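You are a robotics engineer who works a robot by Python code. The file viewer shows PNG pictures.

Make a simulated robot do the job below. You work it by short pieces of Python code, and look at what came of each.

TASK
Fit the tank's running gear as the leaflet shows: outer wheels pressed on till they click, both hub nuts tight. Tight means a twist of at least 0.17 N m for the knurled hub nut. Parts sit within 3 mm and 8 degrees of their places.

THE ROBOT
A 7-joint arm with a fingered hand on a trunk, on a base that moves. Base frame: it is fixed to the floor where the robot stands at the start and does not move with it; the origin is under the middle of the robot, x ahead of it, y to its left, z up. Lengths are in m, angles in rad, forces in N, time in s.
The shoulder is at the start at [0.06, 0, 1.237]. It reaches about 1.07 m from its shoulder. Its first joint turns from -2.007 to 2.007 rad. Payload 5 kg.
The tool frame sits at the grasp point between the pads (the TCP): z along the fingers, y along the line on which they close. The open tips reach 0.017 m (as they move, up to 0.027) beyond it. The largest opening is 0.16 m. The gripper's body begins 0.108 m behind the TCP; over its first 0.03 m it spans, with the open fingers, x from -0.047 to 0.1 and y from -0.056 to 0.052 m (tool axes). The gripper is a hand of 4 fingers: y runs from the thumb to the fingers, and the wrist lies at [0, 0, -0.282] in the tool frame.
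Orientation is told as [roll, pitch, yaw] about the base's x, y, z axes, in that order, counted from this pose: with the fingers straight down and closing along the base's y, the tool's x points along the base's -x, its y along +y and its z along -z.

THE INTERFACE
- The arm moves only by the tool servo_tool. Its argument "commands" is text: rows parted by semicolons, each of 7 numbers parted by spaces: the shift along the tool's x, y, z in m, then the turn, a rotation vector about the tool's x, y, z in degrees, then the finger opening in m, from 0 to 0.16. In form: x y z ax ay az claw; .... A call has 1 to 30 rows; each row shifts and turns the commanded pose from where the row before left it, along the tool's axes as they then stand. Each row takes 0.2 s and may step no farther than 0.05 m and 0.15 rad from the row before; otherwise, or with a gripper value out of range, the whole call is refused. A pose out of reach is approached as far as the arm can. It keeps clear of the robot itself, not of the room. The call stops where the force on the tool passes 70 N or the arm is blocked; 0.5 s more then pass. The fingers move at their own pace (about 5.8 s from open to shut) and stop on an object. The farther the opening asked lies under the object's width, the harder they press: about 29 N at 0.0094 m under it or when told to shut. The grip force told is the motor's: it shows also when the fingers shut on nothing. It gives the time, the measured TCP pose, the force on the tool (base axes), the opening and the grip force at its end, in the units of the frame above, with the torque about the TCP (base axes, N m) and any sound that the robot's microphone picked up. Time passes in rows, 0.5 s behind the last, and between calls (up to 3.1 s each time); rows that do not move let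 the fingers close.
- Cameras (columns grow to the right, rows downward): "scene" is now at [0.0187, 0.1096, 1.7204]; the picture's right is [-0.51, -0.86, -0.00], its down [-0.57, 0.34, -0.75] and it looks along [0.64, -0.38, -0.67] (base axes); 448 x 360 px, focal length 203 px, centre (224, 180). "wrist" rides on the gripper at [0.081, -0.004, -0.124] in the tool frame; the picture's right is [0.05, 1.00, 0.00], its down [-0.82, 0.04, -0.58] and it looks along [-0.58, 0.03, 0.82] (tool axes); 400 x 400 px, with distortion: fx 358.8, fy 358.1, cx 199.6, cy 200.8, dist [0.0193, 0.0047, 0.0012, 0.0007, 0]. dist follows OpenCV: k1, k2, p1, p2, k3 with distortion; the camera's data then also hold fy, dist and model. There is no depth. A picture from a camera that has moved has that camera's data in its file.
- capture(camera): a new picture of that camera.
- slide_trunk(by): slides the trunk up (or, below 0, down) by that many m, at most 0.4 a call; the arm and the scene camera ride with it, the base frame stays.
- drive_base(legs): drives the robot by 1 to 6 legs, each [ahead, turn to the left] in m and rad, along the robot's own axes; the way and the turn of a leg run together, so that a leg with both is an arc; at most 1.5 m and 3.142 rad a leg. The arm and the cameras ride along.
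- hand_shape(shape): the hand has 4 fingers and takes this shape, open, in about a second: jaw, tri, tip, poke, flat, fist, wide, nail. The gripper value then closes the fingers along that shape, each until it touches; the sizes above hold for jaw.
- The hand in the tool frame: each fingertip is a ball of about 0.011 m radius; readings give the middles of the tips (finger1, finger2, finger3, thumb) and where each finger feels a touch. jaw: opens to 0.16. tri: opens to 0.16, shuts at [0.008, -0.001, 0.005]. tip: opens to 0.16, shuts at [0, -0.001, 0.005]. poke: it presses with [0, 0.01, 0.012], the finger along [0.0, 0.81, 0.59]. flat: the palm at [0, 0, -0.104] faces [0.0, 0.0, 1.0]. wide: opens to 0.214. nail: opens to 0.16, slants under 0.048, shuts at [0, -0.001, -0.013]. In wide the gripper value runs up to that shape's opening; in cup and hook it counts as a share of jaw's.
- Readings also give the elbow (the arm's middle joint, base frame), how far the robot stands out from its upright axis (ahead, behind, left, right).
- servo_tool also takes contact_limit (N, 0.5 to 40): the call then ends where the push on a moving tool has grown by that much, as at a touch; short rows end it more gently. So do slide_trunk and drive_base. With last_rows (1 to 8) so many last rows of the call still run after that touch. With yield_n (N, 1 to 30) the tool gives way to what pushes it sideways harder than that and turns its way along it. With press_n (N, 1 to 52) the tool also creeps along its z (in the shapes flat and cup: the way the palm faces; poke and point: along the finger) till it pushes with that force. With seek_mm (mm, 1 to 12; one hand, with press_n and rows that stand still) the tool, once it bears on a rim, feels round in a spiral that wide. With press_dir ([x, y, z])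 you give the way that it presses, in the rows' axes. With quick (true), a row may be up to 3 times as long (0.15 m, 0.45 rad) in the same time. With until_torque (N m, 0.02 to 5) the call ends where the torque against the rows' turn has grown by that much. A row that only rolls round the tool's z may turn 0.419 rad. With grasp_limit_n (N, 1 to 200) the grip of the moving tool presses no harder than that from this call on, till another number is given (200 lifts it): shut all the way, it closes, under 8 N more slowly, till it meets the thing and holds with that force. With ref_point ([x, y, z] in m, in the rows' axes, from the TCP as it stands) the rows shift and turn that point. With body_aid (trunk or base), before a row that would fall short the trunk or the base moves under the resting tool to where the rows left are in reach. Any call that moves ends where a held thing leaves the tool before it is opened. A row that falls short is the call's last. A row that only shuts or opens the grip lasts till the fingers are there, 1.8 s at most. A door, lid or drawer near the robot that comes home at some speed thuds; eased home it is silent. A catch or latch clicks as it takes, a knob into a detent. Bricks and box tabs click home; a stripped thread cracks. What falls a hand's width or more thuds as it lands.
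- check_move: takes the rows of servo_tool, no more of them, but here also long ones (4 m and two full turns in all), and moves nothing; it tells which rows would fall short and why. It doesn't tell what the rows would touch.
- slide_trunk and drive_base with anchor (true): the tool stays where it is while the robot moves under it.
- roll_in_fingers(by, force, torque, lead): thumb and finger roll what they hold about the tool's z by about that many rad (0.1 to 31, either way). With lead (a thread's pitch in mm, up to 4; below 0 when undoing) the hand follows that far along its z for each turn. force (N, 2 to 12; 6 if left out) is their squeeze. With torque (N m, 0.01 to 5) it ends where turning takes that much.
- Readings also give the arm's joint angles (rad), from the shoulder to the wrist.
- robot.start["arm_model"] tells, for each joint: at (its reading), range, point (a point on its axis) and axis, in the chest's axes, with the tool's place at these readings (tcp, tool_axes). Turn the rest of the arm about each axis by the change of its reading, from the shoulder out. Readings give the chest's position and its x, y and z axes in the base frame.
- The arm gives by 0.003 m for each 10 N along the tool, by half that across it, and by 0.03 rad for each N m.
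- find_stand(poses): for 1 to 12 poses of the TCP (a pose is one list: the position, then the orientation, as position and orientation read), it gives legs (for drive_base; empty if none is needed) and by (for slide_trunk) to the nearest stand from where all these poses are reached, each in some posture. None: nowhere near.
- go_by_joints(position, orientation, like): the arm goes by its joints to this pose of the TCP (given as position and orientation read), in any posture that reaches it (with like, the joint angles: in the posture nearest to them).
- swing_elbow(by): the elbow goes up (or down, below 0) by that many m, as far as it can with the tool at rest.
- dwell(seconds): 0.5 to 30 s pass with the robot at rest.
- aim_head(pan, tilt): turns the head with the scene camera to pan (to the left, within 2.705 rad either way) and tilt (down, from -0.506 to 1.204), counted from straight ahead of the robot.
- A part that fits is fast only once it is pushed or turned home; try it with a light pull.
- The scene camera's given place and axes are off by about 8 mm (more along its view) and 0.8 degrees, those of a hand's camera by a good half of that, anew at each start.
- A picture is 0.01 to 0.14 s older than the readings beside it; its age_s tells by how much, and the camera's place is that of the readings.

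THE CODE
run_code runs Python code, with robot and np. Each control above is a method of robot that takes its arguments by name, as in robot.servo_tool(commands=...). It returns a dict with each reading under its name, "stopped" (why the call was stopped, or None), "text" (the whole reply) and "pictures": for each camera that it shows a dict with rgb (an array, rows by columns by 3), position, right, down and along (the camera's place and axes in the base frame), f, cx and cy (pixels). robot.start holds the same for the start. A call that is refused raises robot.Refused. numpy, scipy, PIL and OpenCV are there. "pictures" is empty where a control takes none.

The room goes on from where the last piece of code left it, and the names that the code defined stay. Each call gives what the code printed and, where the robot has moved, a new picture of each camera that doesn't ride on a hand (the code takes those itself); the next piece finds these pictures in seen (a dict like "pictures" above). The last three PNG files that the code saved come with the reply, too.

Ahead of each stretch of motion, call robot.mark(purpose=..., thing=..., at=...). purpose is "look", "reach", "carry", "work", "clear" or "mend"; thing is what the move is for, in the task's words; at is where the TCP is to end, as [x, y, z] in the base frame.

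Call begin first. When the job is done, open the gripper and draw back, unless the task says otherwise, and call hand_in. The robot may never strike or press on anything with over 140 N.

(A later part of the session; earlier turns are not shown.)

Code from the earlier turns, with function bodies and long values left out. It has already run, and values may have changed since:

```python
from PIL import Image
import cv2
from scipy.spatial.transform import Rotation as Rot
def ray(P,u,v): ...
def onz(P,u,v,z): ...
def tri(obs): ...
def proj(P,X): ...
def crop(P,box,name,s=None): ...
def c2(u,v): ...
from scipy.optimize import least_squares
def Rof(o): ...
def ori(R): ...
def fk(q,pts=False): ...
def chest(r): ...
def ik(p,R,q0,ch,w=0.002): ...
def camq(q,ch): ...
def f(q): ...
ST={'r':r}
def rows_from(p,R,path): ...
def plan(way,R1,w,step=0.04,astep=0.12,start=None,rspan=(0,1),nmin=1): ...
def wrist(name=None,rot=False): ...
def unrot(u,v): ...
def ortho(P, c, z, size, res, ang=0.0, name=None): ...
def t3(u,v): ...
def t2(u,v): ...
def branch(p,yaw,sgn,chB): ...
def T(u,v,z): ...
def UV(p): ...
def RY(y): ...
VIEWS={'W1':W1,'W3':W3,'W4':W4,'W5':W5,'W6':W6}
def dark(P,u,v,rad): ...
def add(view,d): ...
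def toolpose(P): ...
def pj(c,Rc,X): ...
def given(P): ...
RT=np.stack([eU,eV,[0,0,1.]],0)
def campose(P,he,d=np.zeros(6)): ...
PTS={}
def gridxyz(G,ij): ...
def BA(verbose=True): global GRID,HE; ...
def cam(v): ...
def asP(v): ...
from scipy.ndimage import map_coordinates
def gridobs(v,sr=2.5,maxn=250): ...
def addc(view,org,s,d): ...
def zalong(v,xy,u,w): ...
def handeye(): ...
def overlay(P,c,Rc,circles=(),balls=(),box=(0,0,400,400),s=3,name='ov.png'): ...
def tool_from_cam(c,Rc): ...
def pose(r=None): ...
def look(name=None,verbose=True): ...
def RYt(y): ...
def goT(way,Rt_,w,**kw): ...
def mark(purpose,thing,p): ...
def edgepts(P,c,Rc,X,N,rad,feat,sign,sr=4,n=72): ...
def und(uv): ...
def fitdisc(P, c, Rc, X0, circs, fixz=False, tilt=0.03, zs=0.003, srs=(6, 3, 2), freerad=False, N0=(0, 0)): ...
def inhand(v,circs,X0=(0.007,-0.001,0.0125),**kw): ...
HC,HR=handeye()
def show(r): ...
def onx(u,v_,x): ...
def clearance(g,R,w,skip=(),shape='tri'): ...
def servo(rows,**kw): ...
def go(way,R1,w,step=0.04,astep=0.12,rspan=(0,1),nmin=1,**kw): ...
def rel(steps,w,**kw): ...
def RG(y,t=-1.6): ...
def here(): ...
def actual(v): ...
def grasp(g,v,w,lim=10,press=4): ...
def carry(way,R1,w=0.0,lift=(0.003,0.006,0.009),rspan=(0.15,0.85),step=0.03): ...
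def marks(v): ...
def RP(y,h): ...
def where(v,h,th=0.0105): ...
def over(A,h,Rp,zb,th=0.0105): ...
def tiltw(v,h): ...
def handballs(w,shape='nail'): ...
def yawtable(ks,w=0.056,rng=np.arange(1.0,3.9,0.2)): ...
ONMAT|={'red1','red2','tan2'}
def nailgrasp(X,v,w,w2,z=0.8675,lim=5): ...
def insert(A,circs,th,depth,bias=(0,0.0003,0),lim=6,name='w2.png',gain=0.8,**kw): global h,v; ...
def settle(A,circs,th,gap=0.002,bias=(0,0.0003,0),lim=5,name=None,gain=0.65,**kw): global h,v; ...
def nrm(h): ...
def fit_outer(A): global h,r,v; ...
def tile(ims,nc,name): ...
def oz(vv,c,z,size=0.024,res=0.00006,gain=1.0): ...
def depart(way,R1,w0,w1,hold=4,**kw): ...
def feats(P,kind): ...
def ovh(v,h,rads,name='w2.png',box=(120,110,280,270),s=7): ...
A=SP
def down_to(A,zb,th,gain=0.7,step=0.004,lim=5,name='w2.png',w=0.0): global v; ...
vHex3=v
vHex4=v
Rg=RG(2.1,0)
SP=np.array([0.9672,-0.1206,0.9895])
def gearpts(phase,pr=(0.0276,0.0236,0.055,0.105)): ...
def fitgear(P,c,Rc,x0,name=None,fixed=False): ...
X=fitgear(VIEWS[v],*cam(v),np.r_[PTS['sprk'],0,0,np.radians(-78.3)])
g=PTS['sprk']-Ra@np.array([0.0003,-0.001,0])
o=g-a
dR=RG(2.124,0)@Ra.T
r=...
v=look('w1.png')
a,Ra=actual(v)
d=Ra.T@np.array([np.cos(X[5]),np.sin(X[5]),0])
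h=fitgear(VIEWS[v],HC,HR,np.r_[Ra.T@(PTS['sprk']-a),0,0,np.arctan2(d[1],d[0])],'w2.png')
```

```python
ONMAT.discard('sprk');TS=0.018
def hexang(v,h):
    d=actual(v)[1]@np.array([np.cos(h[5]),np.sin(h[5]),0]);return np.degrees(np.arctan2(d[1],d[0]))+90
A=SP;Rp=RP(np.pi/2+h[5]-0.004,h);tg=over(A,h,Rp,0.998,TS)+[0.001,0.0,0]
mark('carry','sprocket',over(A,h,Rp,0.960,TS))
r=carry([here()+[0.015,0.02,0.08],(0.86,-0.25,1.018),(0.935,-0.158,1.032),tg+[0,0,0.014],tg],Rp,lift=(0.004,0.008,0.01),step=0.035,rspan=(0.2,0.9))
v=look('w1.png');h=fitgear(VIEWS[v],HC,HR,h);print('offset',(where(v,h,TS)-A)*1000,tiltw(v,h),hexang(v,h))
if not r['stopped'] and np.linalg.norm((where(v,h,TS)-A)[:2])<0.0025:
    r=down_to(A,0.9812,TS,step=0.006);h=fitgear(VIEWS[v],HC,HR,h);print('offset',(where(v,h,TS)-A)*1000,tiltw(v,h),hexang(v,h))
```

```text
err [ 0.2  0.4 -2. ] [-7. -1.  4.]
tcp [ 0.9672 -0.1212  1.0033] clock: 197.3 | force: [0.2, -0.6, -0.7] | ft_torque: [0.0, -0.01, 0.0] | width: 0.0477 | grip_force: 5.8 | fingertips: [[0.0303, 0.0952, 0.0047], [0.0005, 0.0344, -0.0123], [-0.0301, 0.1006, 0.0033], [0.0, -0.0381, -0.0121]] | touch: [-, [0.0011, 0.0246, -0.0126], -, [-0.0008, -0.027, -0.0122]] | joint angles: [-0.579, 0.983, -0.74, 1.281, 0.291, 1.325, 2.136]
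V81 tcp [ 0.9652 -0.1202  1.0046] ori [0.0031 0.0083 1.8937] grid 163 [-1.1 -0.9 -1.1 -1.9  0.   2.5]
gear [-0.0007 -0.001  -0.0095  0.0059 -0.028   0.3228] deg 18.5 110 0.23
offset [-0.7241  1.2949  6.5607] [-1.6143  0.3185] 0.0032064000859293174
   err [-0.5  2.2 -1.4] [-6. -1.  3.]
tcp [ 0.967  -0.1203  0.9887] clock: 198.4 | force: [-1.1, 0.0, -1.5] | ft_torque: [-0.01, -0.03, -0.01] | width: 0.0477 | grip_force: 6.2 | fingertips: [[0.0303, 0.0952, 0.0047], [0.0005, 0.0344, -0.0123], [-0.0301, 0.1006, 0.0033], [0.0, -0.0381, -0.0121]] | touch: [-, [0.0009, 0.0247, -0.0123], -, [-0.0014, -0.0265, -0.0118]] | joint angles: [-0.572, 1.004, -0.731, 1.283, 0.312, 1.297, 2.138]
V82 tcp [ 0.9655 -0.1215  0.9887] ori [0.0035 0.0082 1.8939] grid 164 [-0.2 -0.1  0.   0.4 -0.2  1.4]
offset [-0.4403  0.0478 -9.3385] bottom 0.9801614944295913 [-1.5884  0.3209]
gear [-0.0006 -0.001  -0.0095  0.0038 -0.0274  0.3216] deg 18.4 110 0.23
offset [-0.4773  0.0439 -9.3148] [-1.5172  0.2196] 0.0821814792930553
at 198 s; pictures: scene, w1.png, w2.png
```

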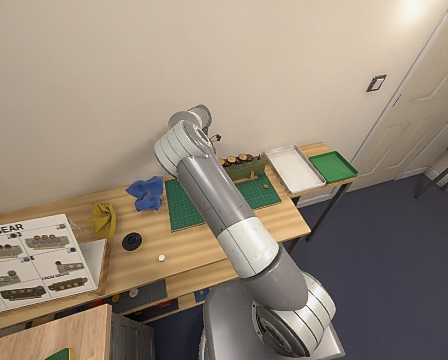

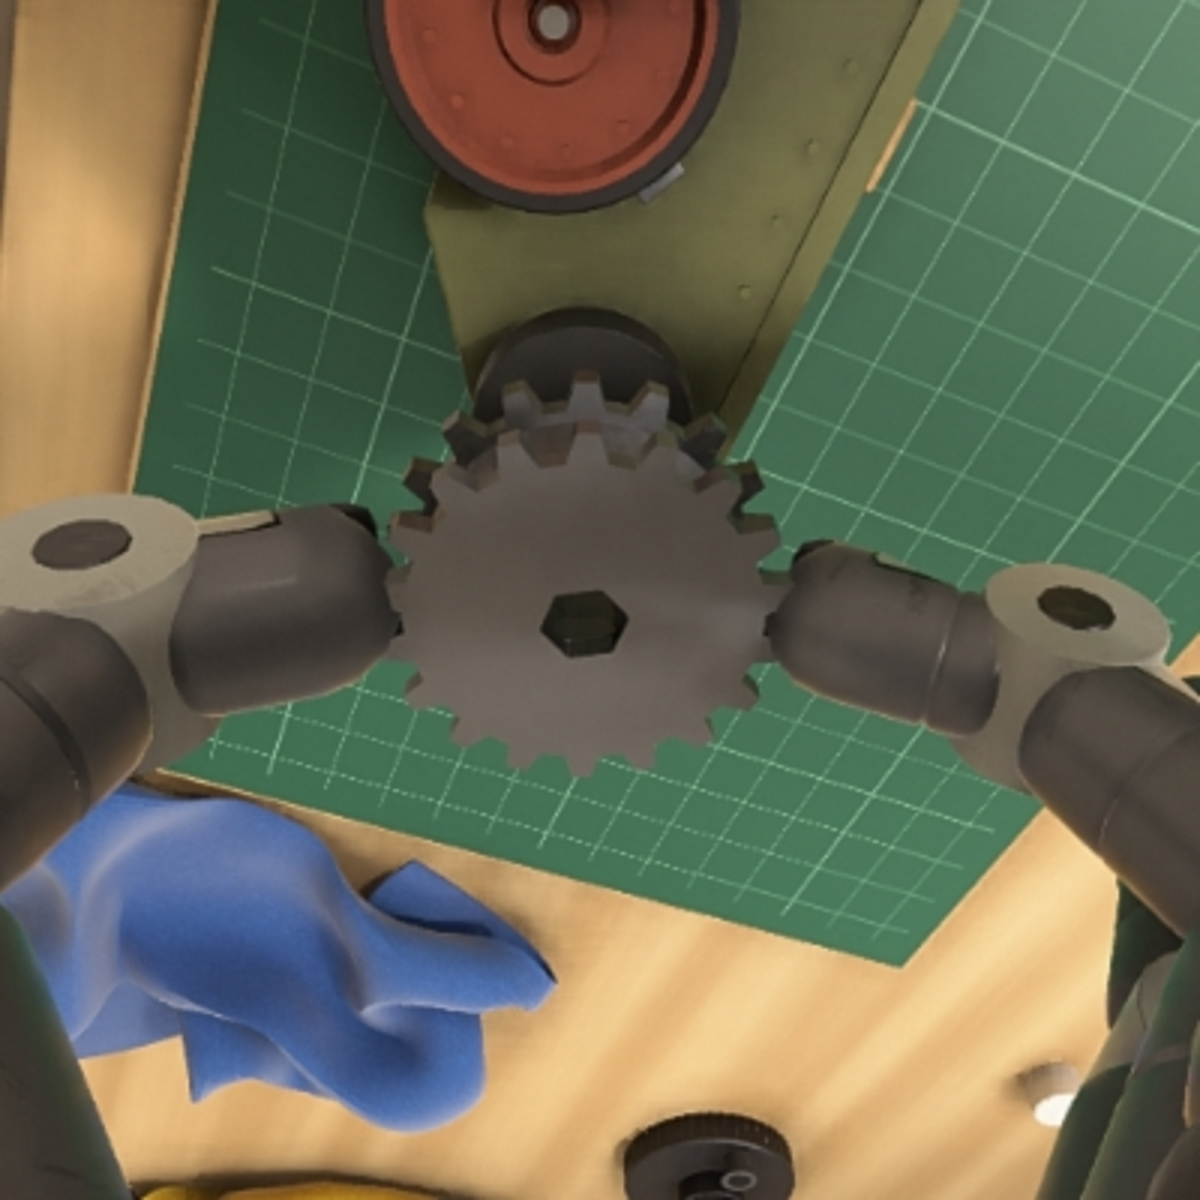

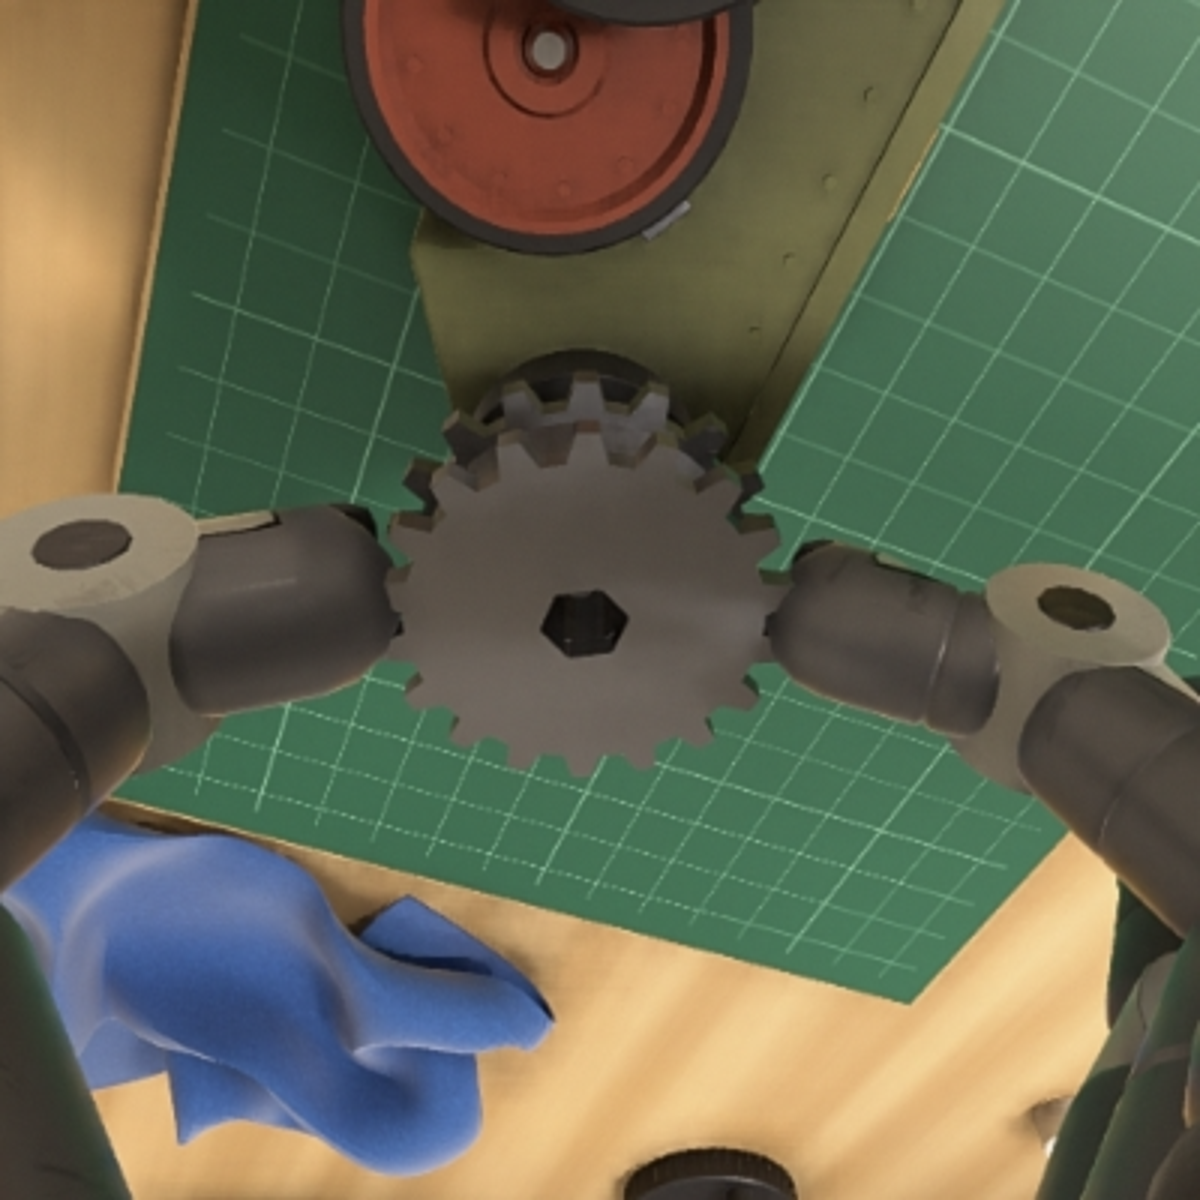

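```python
def level_down(A,zb,th,first=0.0012,gain=0.7,step=0.002,lim=6,name='w2.png',w=0.0):
    global v
    a,Ra=actual(v);b=where(v,h,th);dR=Rot.from_rotvec(np.cross(Ra@nrm(h),[0,0,-1.])).as_matrix()
    o=np.array([A[0],A[1],zb])-b;d=(b+dR@(a-b))-a+np.r_[o[:2]*gain,-first]
    p,R=ST['cmd'];R2=RT.T@dR@RT@R;p2=p+RT.T@d;n=max(1,int(round((-o[2]-first)/step)))
    path=[(p2,R2,w)]+[(p2+[0,0,(o[2]+first)*i/n],R2,w) for i in range(1,n+1)]
    r=servo(rows_from(p,R,path),contact_limit=lim);show(r);v=look(name);return r
r=level_down(A,0.9605,TS);h=fitgear(VIEWS[v],HC,HR,h);print('offset',(where(v,h,TS)-A)*1000,where(v,h,TS),tiltw(v,h),hexang(v,h))
```

```text
err [-1.4  0.5 -0.9] [-1. -6.  2.]
tcp [ 0.9667 -0.1217  0.9694] clock: 200.8 | force: [-0.5, 0.4, 2.2] | ft_torque: [0.0, 0.04, -0.03] | width: 0.0477 | grip_force: 5.8 | fingertips: [[0.0303, 0.0952, 0.0047], [0.0005, 0.0344, -0.0123], [-0.0301, 0.1006, 0.0033], [0.0005, -0.0365, -0.0118]] | touch: [-, [0.0011, 0.0263, -0.0123], -, [-0.0011, -0.0271, -0.0126]] | joint angles: [-0.552, 1.044, -0.716, 1.251, 0.318, 1.309, 2.135]
V83 tcp [ 0.966  -0.1218  0.9696] ori [ 0.0216 -0.0048  1.8939] grid 161 [-0.8 -0.1  0.  -0.9  0.5  1.1]
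gear [-0.0008 -0.0009 -0.0099  0.0061 -0.0255  0.3229] deg 18.5 119 0.24
offset [ -0.3422  -0.1361 -28.0376] [ 0.9669 -0.1207  0.9615] [-0.2356 -0.0013] 0.016268145724325223
at 201 s; pictures: scene, w2.png
```

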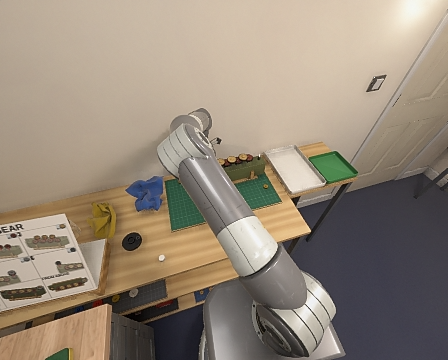

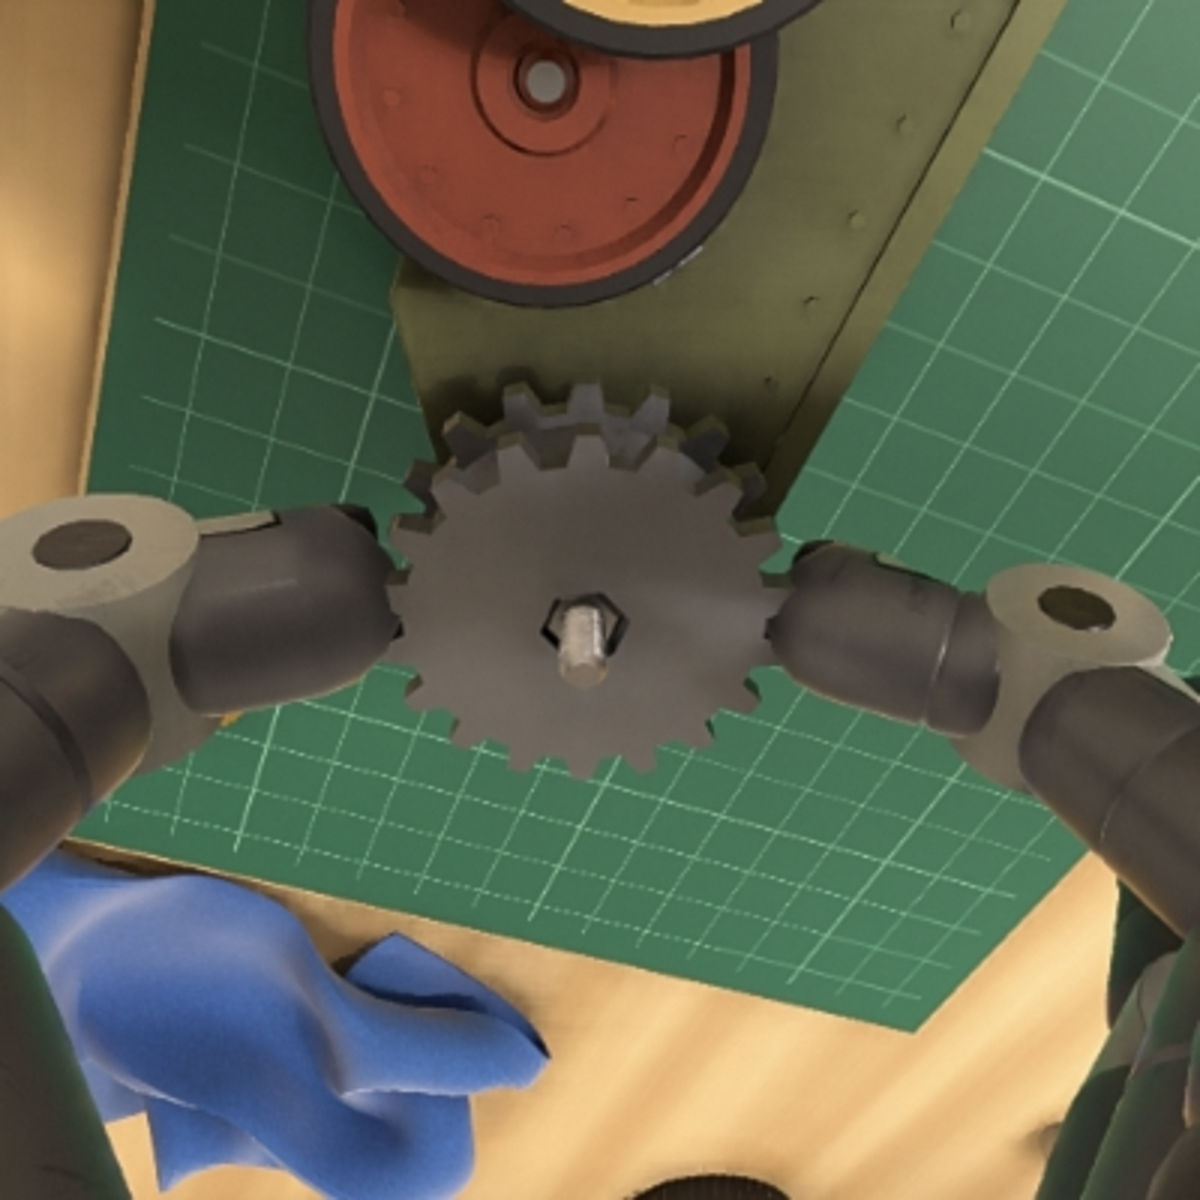

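```python
mark('clear','sprocket',here()+[0,0,0.04])
r=rel([(0,0,0),(0,0,0.001)],0.062)
v=look();Xs=fitgear(VIEWS[v],*cam(v),np.r_[SP[:2],0.979,0,0,-np.pi/2])
IDL=[(0.0197,0,'pur',-1),(0.0046,0,'r',1)]
Rg=RG(1.8,0);g=PTS['idler']-Rg@np.array([0,-0.001,0]);g[2]=0.863
mark('reach','idler',g)
r=depart([here()+[0,0,0.035],(0.94,-0.135,1.024),(0.83,-0.196,0.995),g+[0,0,0.06],g+[0.0005,0.0,0.024]],Rg,0.062,0.047,hold=4,step=0.035)
v=look('w1.png')
X,n_,e=fitdisc(VIEWS[v],*cam(v),PTS['idler'],IDL,fixz=True,freerad=True);print(X,n_,e)
if not r['stopped'] and np.linalg.norm(X[:2]-PTS['idler'][:2])<0.002:
    IDL=[(X[5],0,'pur',-1),(X[6],0,'r',1)]
    ok=nailgrasp(X,v,0.047,0.043,z=0.8635)
    v=look();h=inhand(v,IDL,(0,-0.001,-0.011),tilt=0.1);ovh(v,h,[(0.02,0),(0.0046,0)])
```

```text
err [ 0.4  0.5 -0.8] [-1. -5.  1.]
tcp [ 0.9682 -0.1216  0.9704] clock: 202.7 | force: [-0.1, 0.3, 0.7] | ft_torque: [-0.04, -0.03, -0.01] | width: 0.0616 | grip_force: 0.0 | fingertips: [[0.0297, 0.1247, -0.0149], [0.0002, 0.0415, -0.0006], [-0.0302, 0.1231, -0.013], [0.0, -0.0427, -0.0037]] | joint angles: [-0.552, 1.044, -0.716, 1.251, 0.316, 1.311, 2.135]
V84 tcp [ 0.9663 -0.1217  0.97  ] ori [ 0.0226 -0.0053  1.8945] grid 162 [-0.4 -0.   0.2 -1.1 -0.7 -0.2]
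gear [ 0.967  -0.1206  0.9792 -0.0016 -0.0024 -1.569 ] deg -89.9 132 0.23
   err [-1.4  0.8 -0.8] [ 0.  4. -1.]
tcp [ 0.7746 -0.2251  0.8862] clock: 205.6 | force: [-0.2, -0.3, 0.5] | ft_torque: [-0.03, 0.01, 0.0] | width: 0.0485 | grip_force: 0.1 | fingertips: [[0.0297, 0.1247, -0.0149], [0.0006, 0.0339, -0.0116], [-0.0298, 0.1258, -0.0149], [0.0011, -0.0353, -0.0135]] | joint angles: [-0.503, 0.834, -0.646, 1.997, 0.689, 0.717, 1.892]
V85 tcp [ 0.7741 -0.226   0.8858] ori [ 0.0057 -0.0003  1.8004] grid 103 [-0.  -1.5  0.7 -0.1  0.2  0.1]
[ 0.7767 -0.2257  0.8712  0.0058 -0.0367  0.02    0.0042] [67, 68] 0.06167306246772711
   err [-0.5  1.  -1.5] [ 0.  3. -1.]
tcp [ 0.7768 -0.2243  0.863 ] clock: 206.9 | force: [1.0, -0.5, -0.2] | ft_torque: [0.01, -0.02, -0.02] | width: 0.0485 | grip_force: 0.1 | fingertips: [[0.0297, 0.1247, -0.0149], [0.0006, 0.0339, -0.0116], [-0.0298, 0.1258, -0.0149], [0.0011, -0.0353, -0.0135]] | joint angles: [-0.476, 0.878, -0.609, 1.979, 0.74, 0.681, 1.873]
   err [-0.5  0.3  0. ] [1. 1. 0.]
tcp [ 0.7768 -0.2249  0.8594] clock: 208.2 | force: [0.8, 0.7, 3.6] | mean force: [0.41, 0.31, 1.7] | ft_torque: [-0.04, -0.04, 0.01] | width: 0.0415 | grip_force: 0.1 | fingertips: [[0.0302, 0.1228, -0.0126], [0.0006, 0.0307, -0.0113], [-0.0298, 0.1258, -0.0149], [-0.0006, -0.0346, -0.0136]] | touch: [-, [0.0, 0.025, -0.0008], -, [0.0009, -0.0334, -0.0011]] | joint angles: [-0.469, 0.885, -0.599, 1.977, 0.752, 0.672, 1.866]
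   err [-1.   0.1  0. ] [0. 1. 0.]
tcp [ 0.7762 -0.2251  0.8583] clock: 209.4 | force: [-1.1, 1.0, 2.0] | mean force: [-0.71, 0.35, 2.37] | ft_torque: [0.01, 0.01, -0.02] | width: 0.0368 | grip_force: 4.9 | fingertips: [[0.0304, 0.1099, -0.0022], [-0.0005, 0.0288, -0.0117], [-0.03, 0.108, -0.0022], [-0.0002, -0.0312, -0.0137]] | touch: [-, [0.0, 0.0207, -0.0085], -, [0.0008, -0.0225, -0.0116]] | joint angles: [-0.469, 0.887, -0.6, 1.977, 0.752, 0.672, 1.866]
V86 tcp [ 0.7754 -0.2257  0.8587] ori [0.0039 0.0001 1.8004] grid 70 [ 0.5 -1.1 -0.1 -0.1 -0.1  0.4]
in hand [ 0.0014 -0.0003 -0.0138 -0.0236 -0.0077  0.02    0.0041] [42, 72] 0.048
at 209 s; pictures: scene, w1.png, w2.png
```

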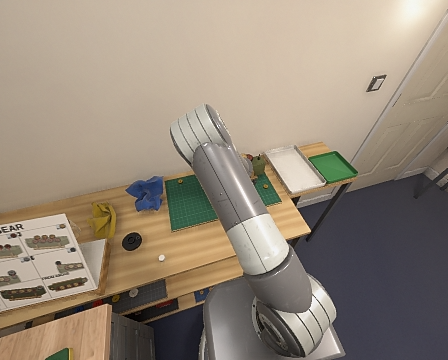

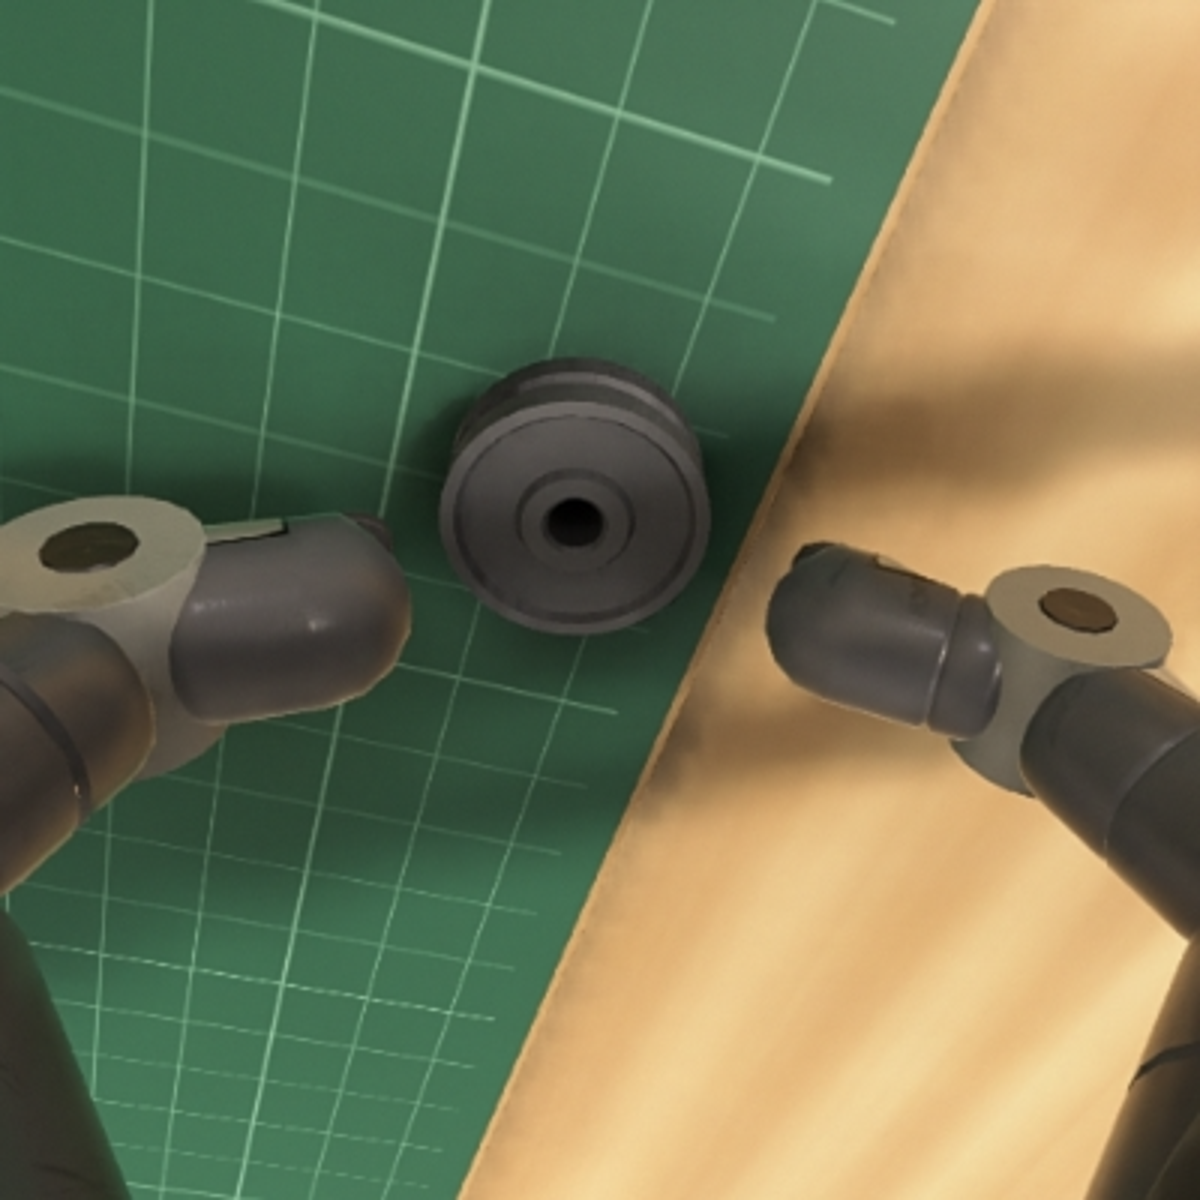

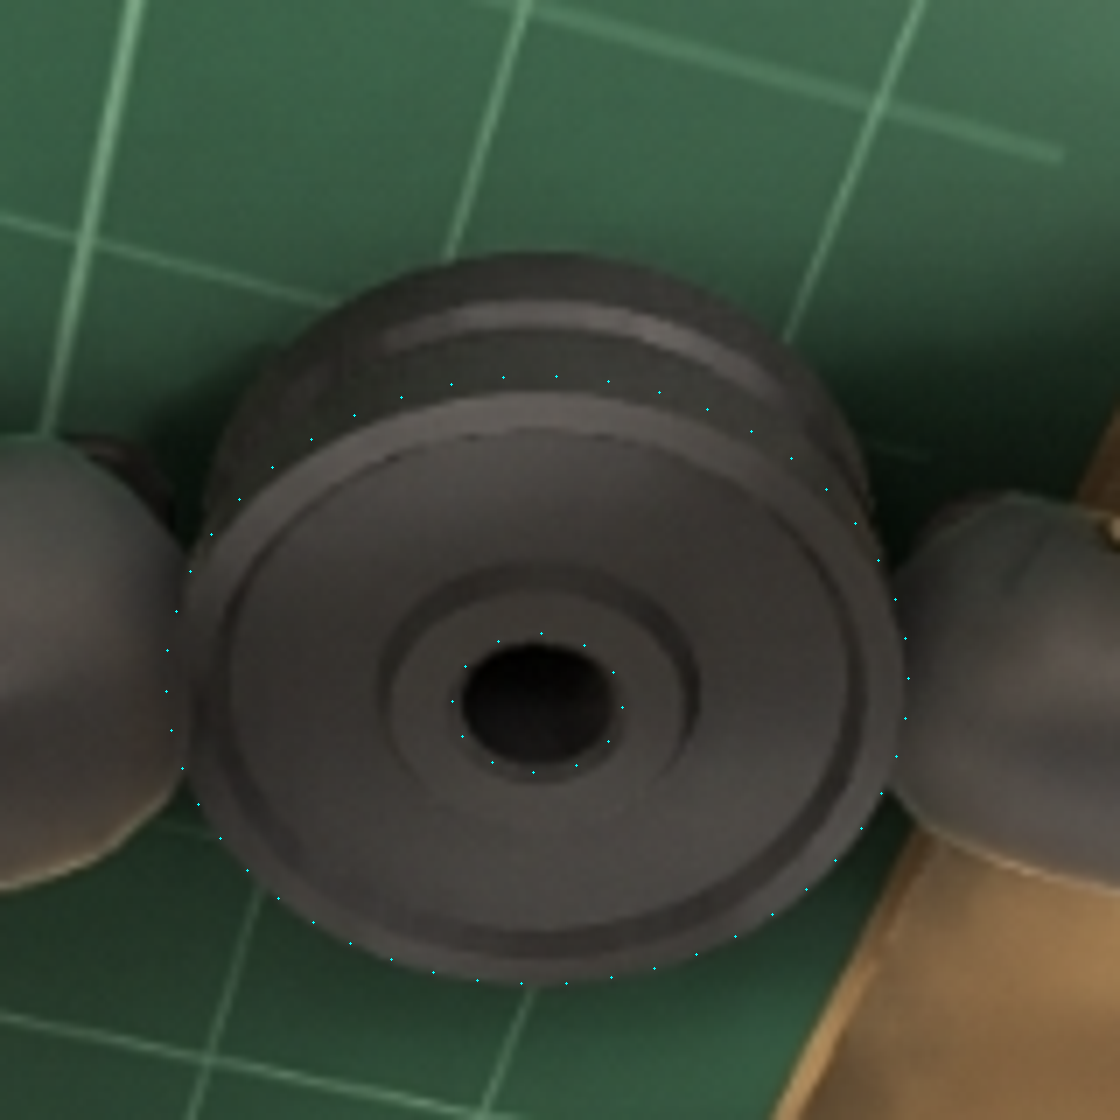

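```python
ONMAT.discard('idler');TI=0.015
def hpix(u_,v_,z,box=(120,110),s=7):
    d=HR@und([(box[0]+(u_+.5)/s-.5,box[1]+(v_+.5)/s-.5)])[0];return HC+d*(z-HC[2])/d[2]
a,Ra=actual(v);zt=a[2]-0.8712;N=Ra.T@[0,0,-1.]
print(hpix(538,709,zt),(hpix(545,391,zt)+hpix(540,989,zt))/2,hpix(545,391,zt)-hpix(540,989,zt),hpix(903,680,zt))
h=np.r_[hpix(538,709,zt),N[0],N[1],0.02]
ID=np.array([0.9769,-0.4172,0.9861]);A=ID
Rp=RP(1.62,h);tg=over(A,h,Rp,0.996,TI)+[0.001,-0.0005,0]
mark('carry','idler',over(A,h,Rp,0.9605,TI))
r=carry([here()+[0.02,-0.02,0.08],(0.86,-0.305,1.015),(0.942,-0.386,1.028),tg+[0,0,0.014],tg],Rp,lift=(0.004,0.008,0.01),step=0.035,rspan=(0.2,0.9))
v=look('w1.png');print('offset',(where(v,h,TI)-A)*1000,tiltw(v,h));marks(v);ovh(v,h,[(0.02,0),(0.0046,0)])
```

```text
[ 0.     -0.0002 -0.0125] [-0.0004  0.0001 -0.0125] [ 0.0407 -0.0017  0.    ] [ 0.003   0.0196 -0.0125]
   err [ 0.8 -1.7  0.2] [ 2. -3.  1.]
tcp [ 0.9785 -0.4194  0.9988] clock: 213.4 | force: [-0.4, -0.1, -0.7] | ft_torque: [-0.01, -0.03, -0.01] | width: 0.0361 | grip_force: 5.2 | fingertips: [[0.0309, 0.0986, 0.0017], [-0.0003, 0.0275, -0.0115], [-0.0296, 0.1, 0.0022], [-0.0002, -0.0312, -0.0137]] | touch: [-, [0.0001, 0.0201, -0.0123], -, [0.001, -0.02, -0.0143]] | joint angles: [-0.061, 1.152, -0.77, 0.949, 0.288, 1.511, 1.983]
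V87 tcp [ 0.9766 -0.4183  0.9985] ori [ 0.0012 -0.0012  1.6205] grid 223 [-0.4  1.2  0.   1.1  0.3  1.6]
offset [-0.074  -1.1629  9.8723] [-0.1502 -0.0793]
   w7 [0.22 0.54] 22.1 [30] 0.08
   t4 [0.12 0.54] 22.09 [72] 0.05
   t6 [0.06 0.28] 22.03 [72] 0.03
at 213 s; pictures: scene, w1.png, w2.png
```

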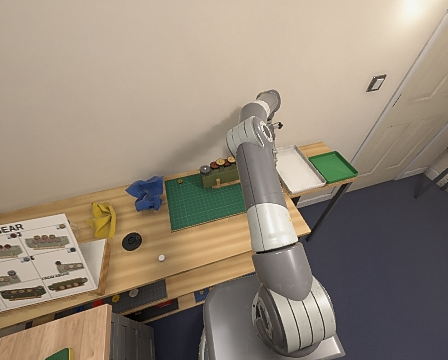

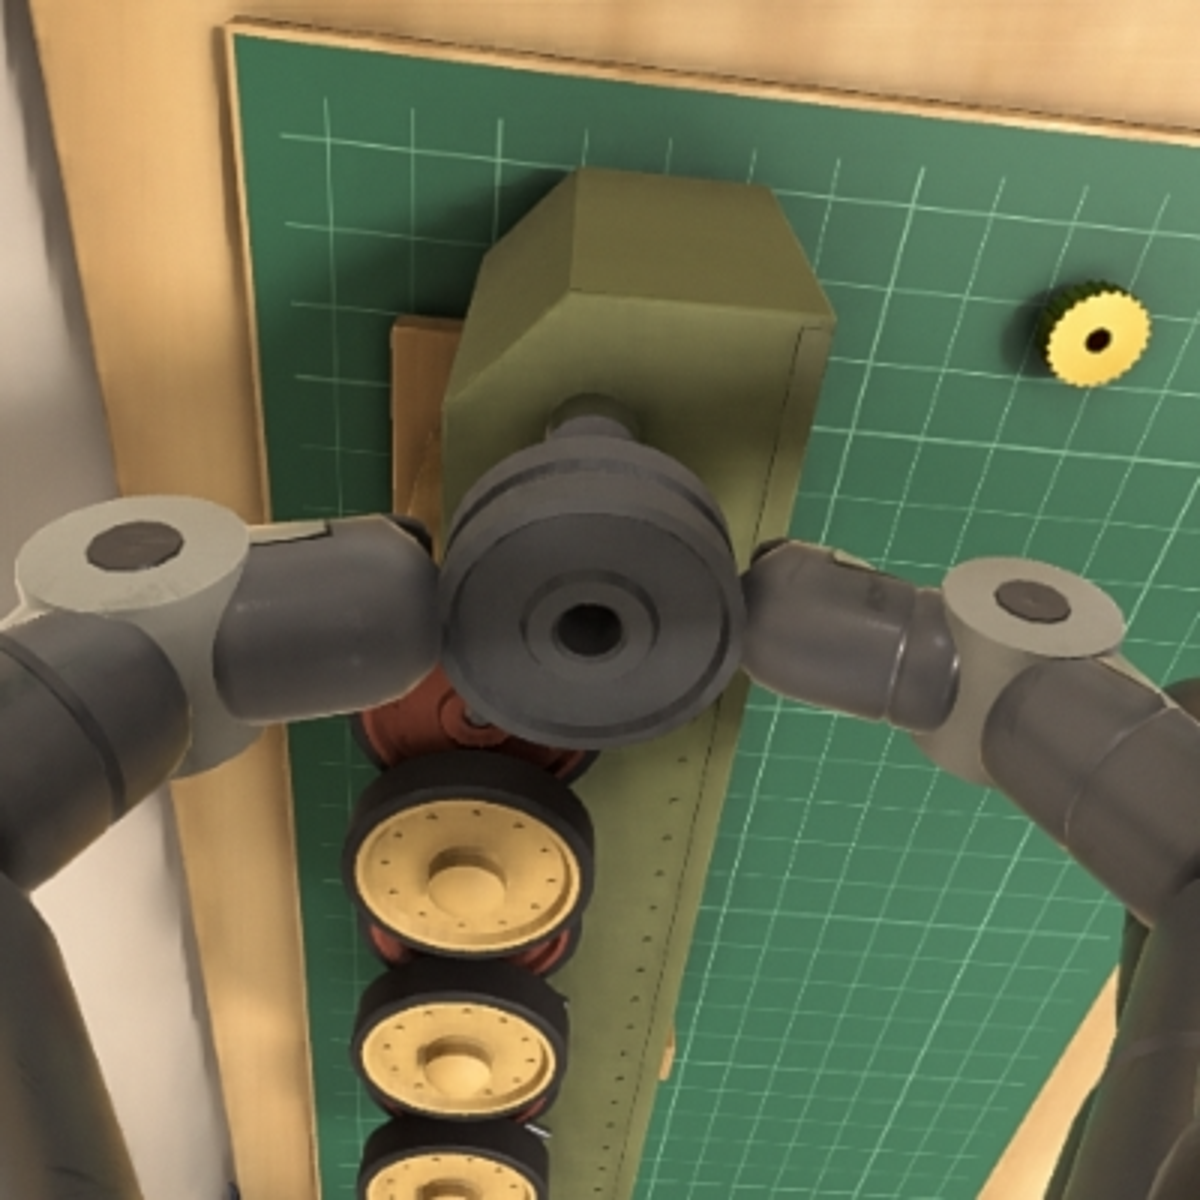

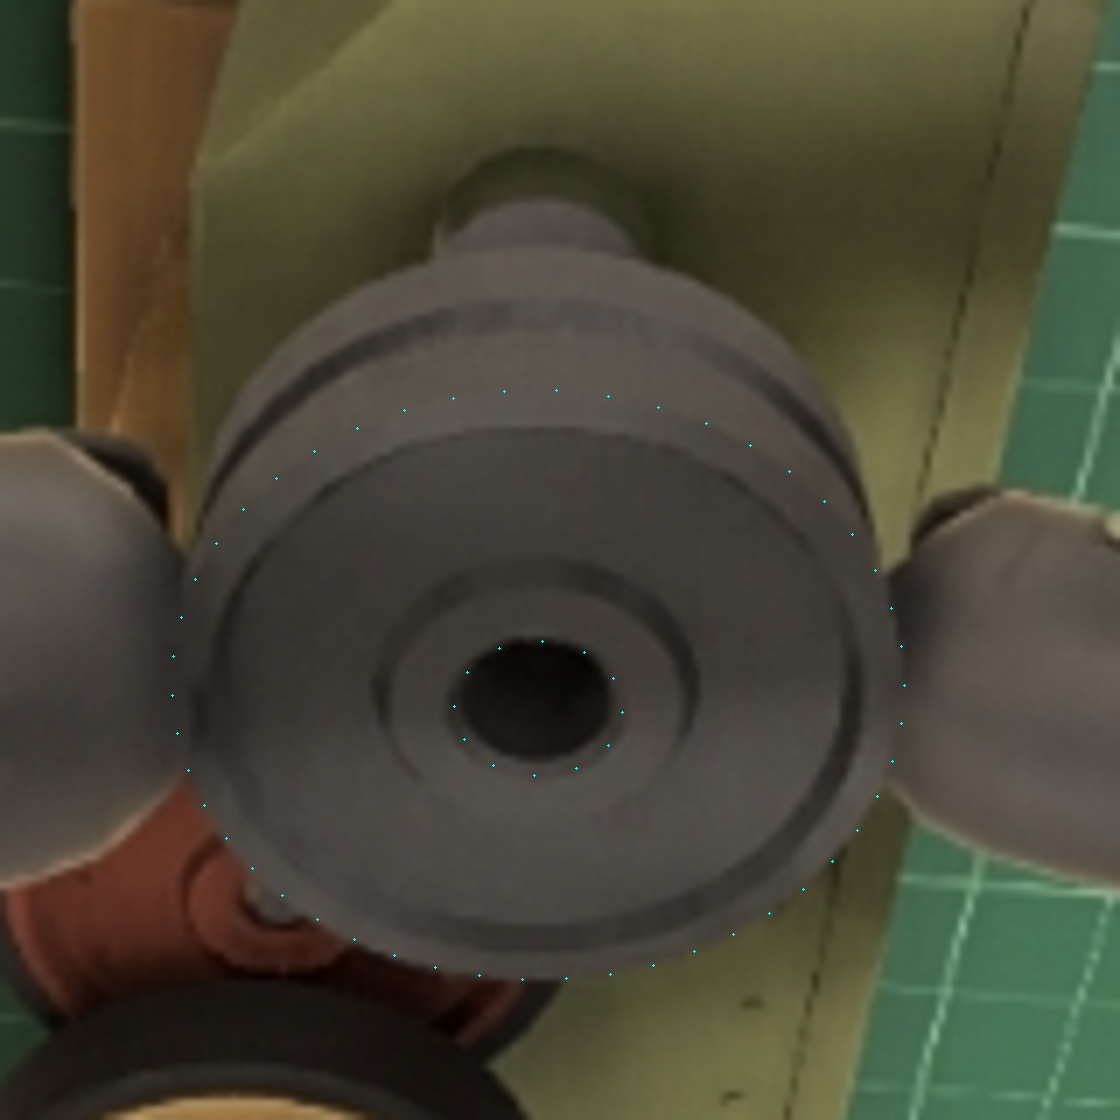

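```python
A=ID+[0.0001,0.0003,0]
r=down_to(A,0.978,TI,gain=0.8,step=0.004,name=None)
if not r['stopped'] and np.linalg.norm((where(v,h,TI)-A)[:2])<0.0014:
    r=down_to(A,0.9605,TI,step=0.0025)
```

```text
err [ 1.  -1.1  0.2] [ 2. -0.  1.]
tcp [ 0.9789 -0.4179  0.9808] clock: 214.8 | force: [-0.2, -0.9, 0.0] | ft_torque: [0.03, 0.0, -0.01] | width: 0.0361 | grip_force: 5.3 | fingertips: [[0.0309, 0.0986, 0.0017], [-0.0003, 0.0275, -0.0115], [-0.0296, 0.1, 0.0022], [-0.0002, -0.0312, -0.0137]] | touch: [-, [0.0001, 0.0198, -0.0117], -, [0.001, -0.0203, -0.0148]] | joint angles: [-0.061, 1.171, -0.761, 0.958, 0.309, 1.477, 1.993]
V88 tcp [ 0.9767 -0.4174  0.9806] ori [ 0.0009 -0.0011  1.6212] grid 205 [-0.8  1.2 -0.2  0.1 -0.   0.6]
offset [-0.0436 -0.4923 -8.0306] bottom 0.9780694120321329 [-0.1692 -0.0786]
   err [0.1 0.9 1.4] [ 2. -2.  1.]
tcp [ 0.9782 -0.4157  0.9645] clock: 216.8 | force: [0.5, -1.6, -0.6] | ft_torque: [0.01, -0.01, 0.04] | width: 0.0357 | grip_force: 5.2 | fingertips: [[0.0309, 0.0986, 0.0017], [-0.0003, 0.0275, -0.0115], [-0.0296, 0.1, 0.0022], [-0.0002, -0.0312, -0.0137]] | touch: [-, [0.0001, 0.0206, -0.0115], -, [0.001, -0.0202, -0.0141]] | joint angles: [-0.063, 1.189, -0.754, 0.967, 0.33, 1.443, 2.0]
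V89 tcp [ 0.9761 -0.4164  0.9637] ori [ 0.0002 -0.0015  1.6208] grid 174 [-0.  -0.2  0.5 -0.7 -1.1  1.2]
offset [ -0.6494   0.4475 -24.9586] bottom 0.9611414299576871 [-0.2069 -0.099 ]
at 217 s; pictures: scene, w2.png
```

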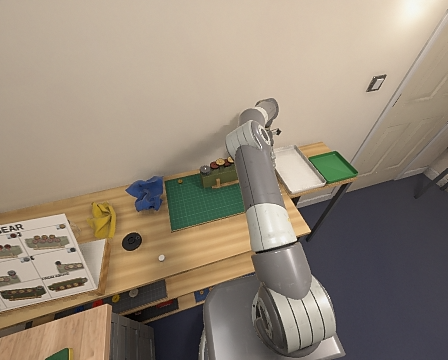

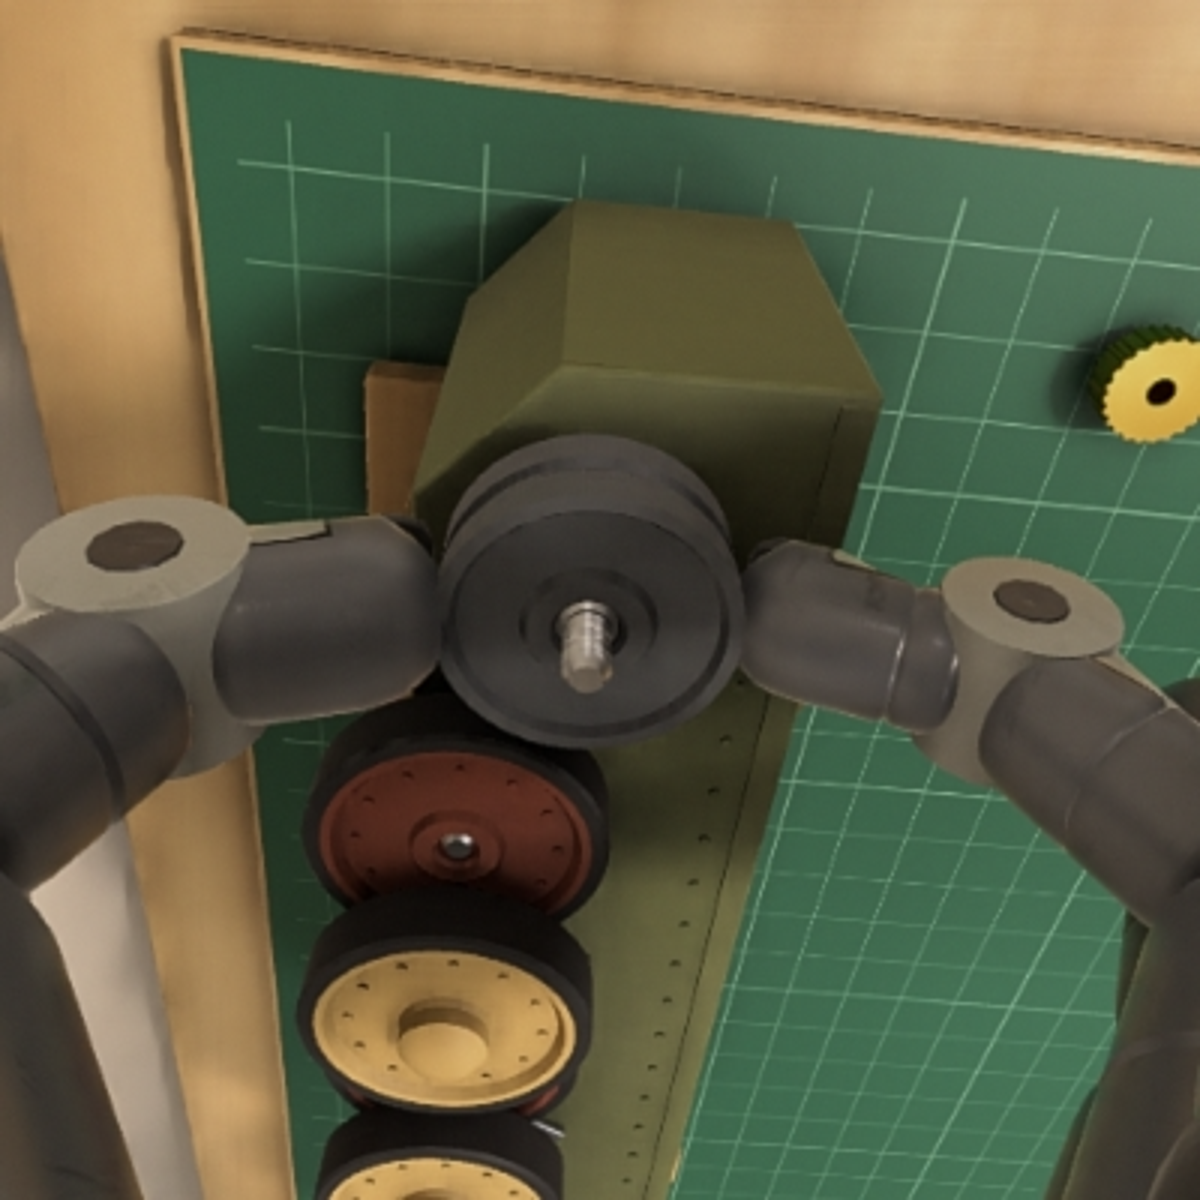

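```python
mark('clear','idler',here()+[0,0,0.04])
r=rel([(0,0,-0.0005),(0,0,0)],[0.0,0.047])
v=look();vI=v
overlay(VIEWS[v],*cam(v),circles=[(np.r_[ID[:2],0.9755],0.02),(np.r_[ID[:2],0.9605],0.02),(ID,0.002)],box=(120,110,280,270),s=7,name='ov.png')
ims=[oz(vv,(0.853,-0.4145),0.869,0.04,0.0001,1.3) for vv in ('W6','V13','V25','V87')]+[oz(vv,(1.0247,0.0125),0.869,0.04,0.0001,1.3) for vv in ('W3','V43','V46','V51')]
tile(ims,4,'o1.png')
yawtable(['nutR','nutL'],0.034,np.arange(1.0,3.5,0.2))
```

```text
err [-0.5 -0.1 -1.2] [ 1. -2.  1.]
tcp [ 0.9777 -0.4166  0.9616] clock: 218.2 | force: [0.0, -0.4, 0.0] | ft_torque: [0.02, -0.04, 0.04] | width: 0.0477 | grip_force: 0.1 | fingertips: [[0.0303, 0.1184, -0.01], [-0.0002, 0.0337, -0.0115], [-0.0299, 0.121, -0.0118], [0.0004, -0.0364, -0.0137]] | joint angles: [-0.063, 1.192, -0.752, 0.965, 0.332, 1.442, 2.002]
V90 tcp [ 0.9762 -0.4162  0.9622] ori [ 0.0009 -0.001   1.6207] grid 178 [-0.3  1.5  0.5  0.8 -0.3  2.9]
Traceback (most recent call last):
  File "code77", line 5, in <module>
    ims=[oz(vv,(0.853,-0.4145),0.869,0.04,0.0001,1.3) for vv in ('W6','V13','V25','V87')]+[oz(vv,(1.0247,0.0125),0.869,0.04,0.0001,1.3) for vv in ('W3','V43','V46','V51')]
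         ~~^^^^^^^^^^^^^^^^^^^^^^^^^^^^^^^^^^^^^^^^^^
  File "code64", line 6, in oz
    im=np.clip(ortho(asP(vv),c,z,(size,size),res)*gain,0,255).astype(np.uint8);n=im.shape[0]//2
                     ~~~^^^^
  File "code20", line 44, in asP
    c,Rc=cam(v);P=dict(VIEWS[v]);P.update(position=c,right=Rc[:,0],down=Rc[:,1],along=Rc[:,2]);return P
         ~~~^^^
  File "code20", line 42, in cam
    def cam(v): return campose(VIEWS[v],HE,DV.get(v,np.zeros(6)))
                               ~~~~~^^^
KeyError: 'V13'
at 218 s; pictures: scene, ov.png
```

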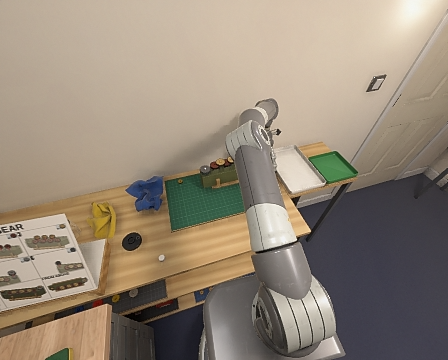

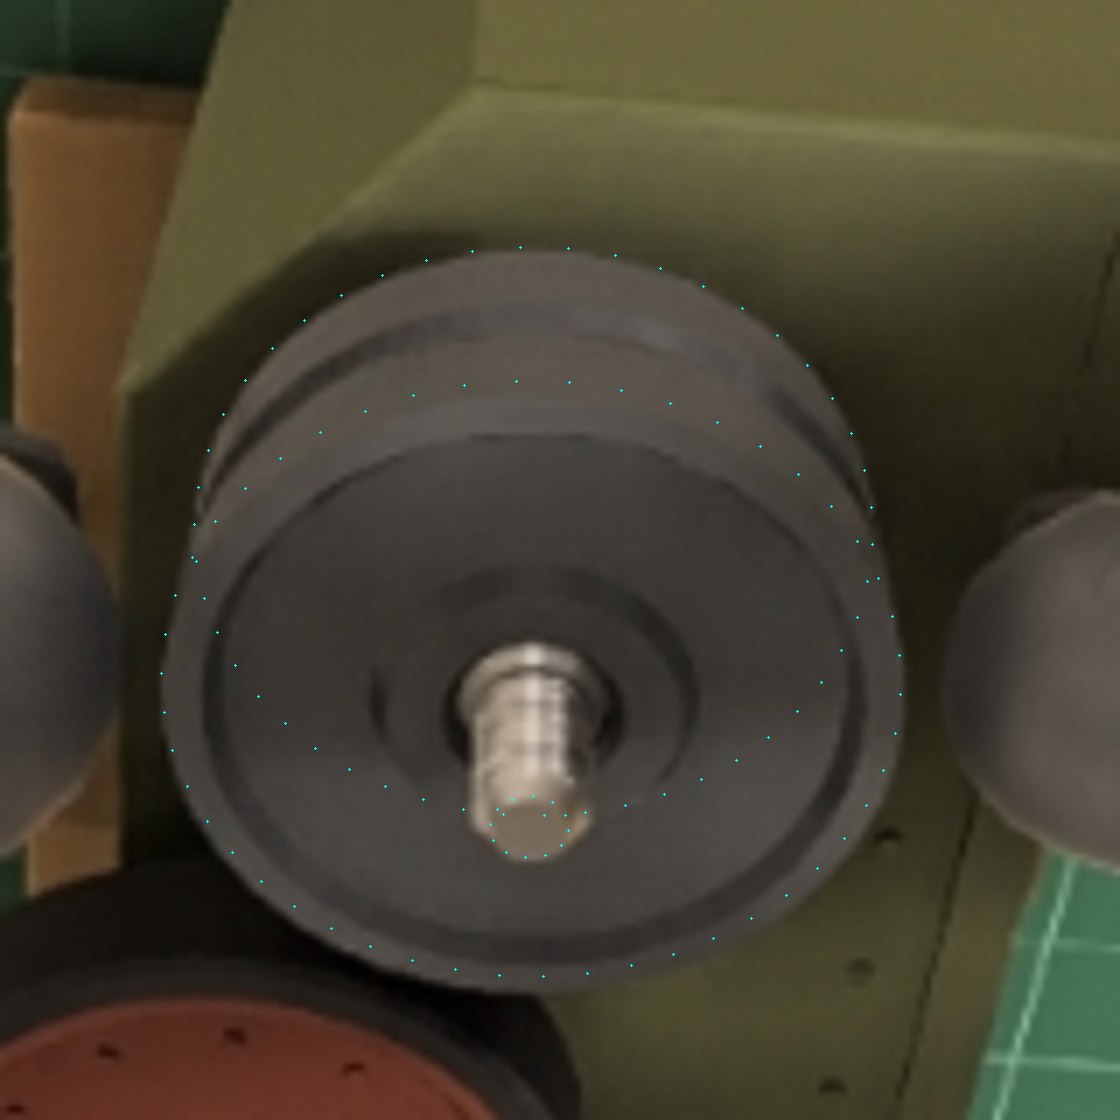

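```python
ims=[oz(vv,(0.853,-0.4145),0.869,0.04,0.0001,1.3) for vv in ('W6','V30','V25','V87')]+[oz(vv,(1.0247,0.0125),0.869,0.04,0.0001,1.3) for vv in ('W3','V43','V46','V51')]+[oz(vv,(1.0247,0.0125),0.8562,0.04,0.0001,1.6) for vv in ('W3','V43','V46','V51')]
tile(ims,4,'o1.png')
yawtable(['nutR','nutL'],0.034,np.arange(1.0,3.5,0.2))
crop(VIEWS['V46'],(200,295,245,350),'c1.png',18)
```

```text
nutR ['1.0:15 box0_5', '1.2:8 box0_5', '1.4:5 box0_5', '1.6:4 box0_5', '1.8:6 box0_5', '2.0:2 box2_5', '2.2:4 box2_5', '2.4:-12 box6_11', '2.6:-12 box6_11', '2.8:-12 box6_11', '3.0:-12 box6_8', '3.2:-12 box6_8', '3.4:-12 box6_8']
nutL ['1.0:4 box4_9', '1.2:14 box0_6', '1.4:12 box0_6', '1.6:20 box0_6', '1.8:30 box5_5', '2.0:18 box0_10', '2.2:-4 box0_10', '2.4:-12 box0_10', '2.6:-12 box0_10', '2.8:-12 box0_7', '3.0:-12 box0_7', '3.2:-11 box0_8', '3.4:-2 box5_6']
at 218 s; pictures: o1.png, c1.png
```

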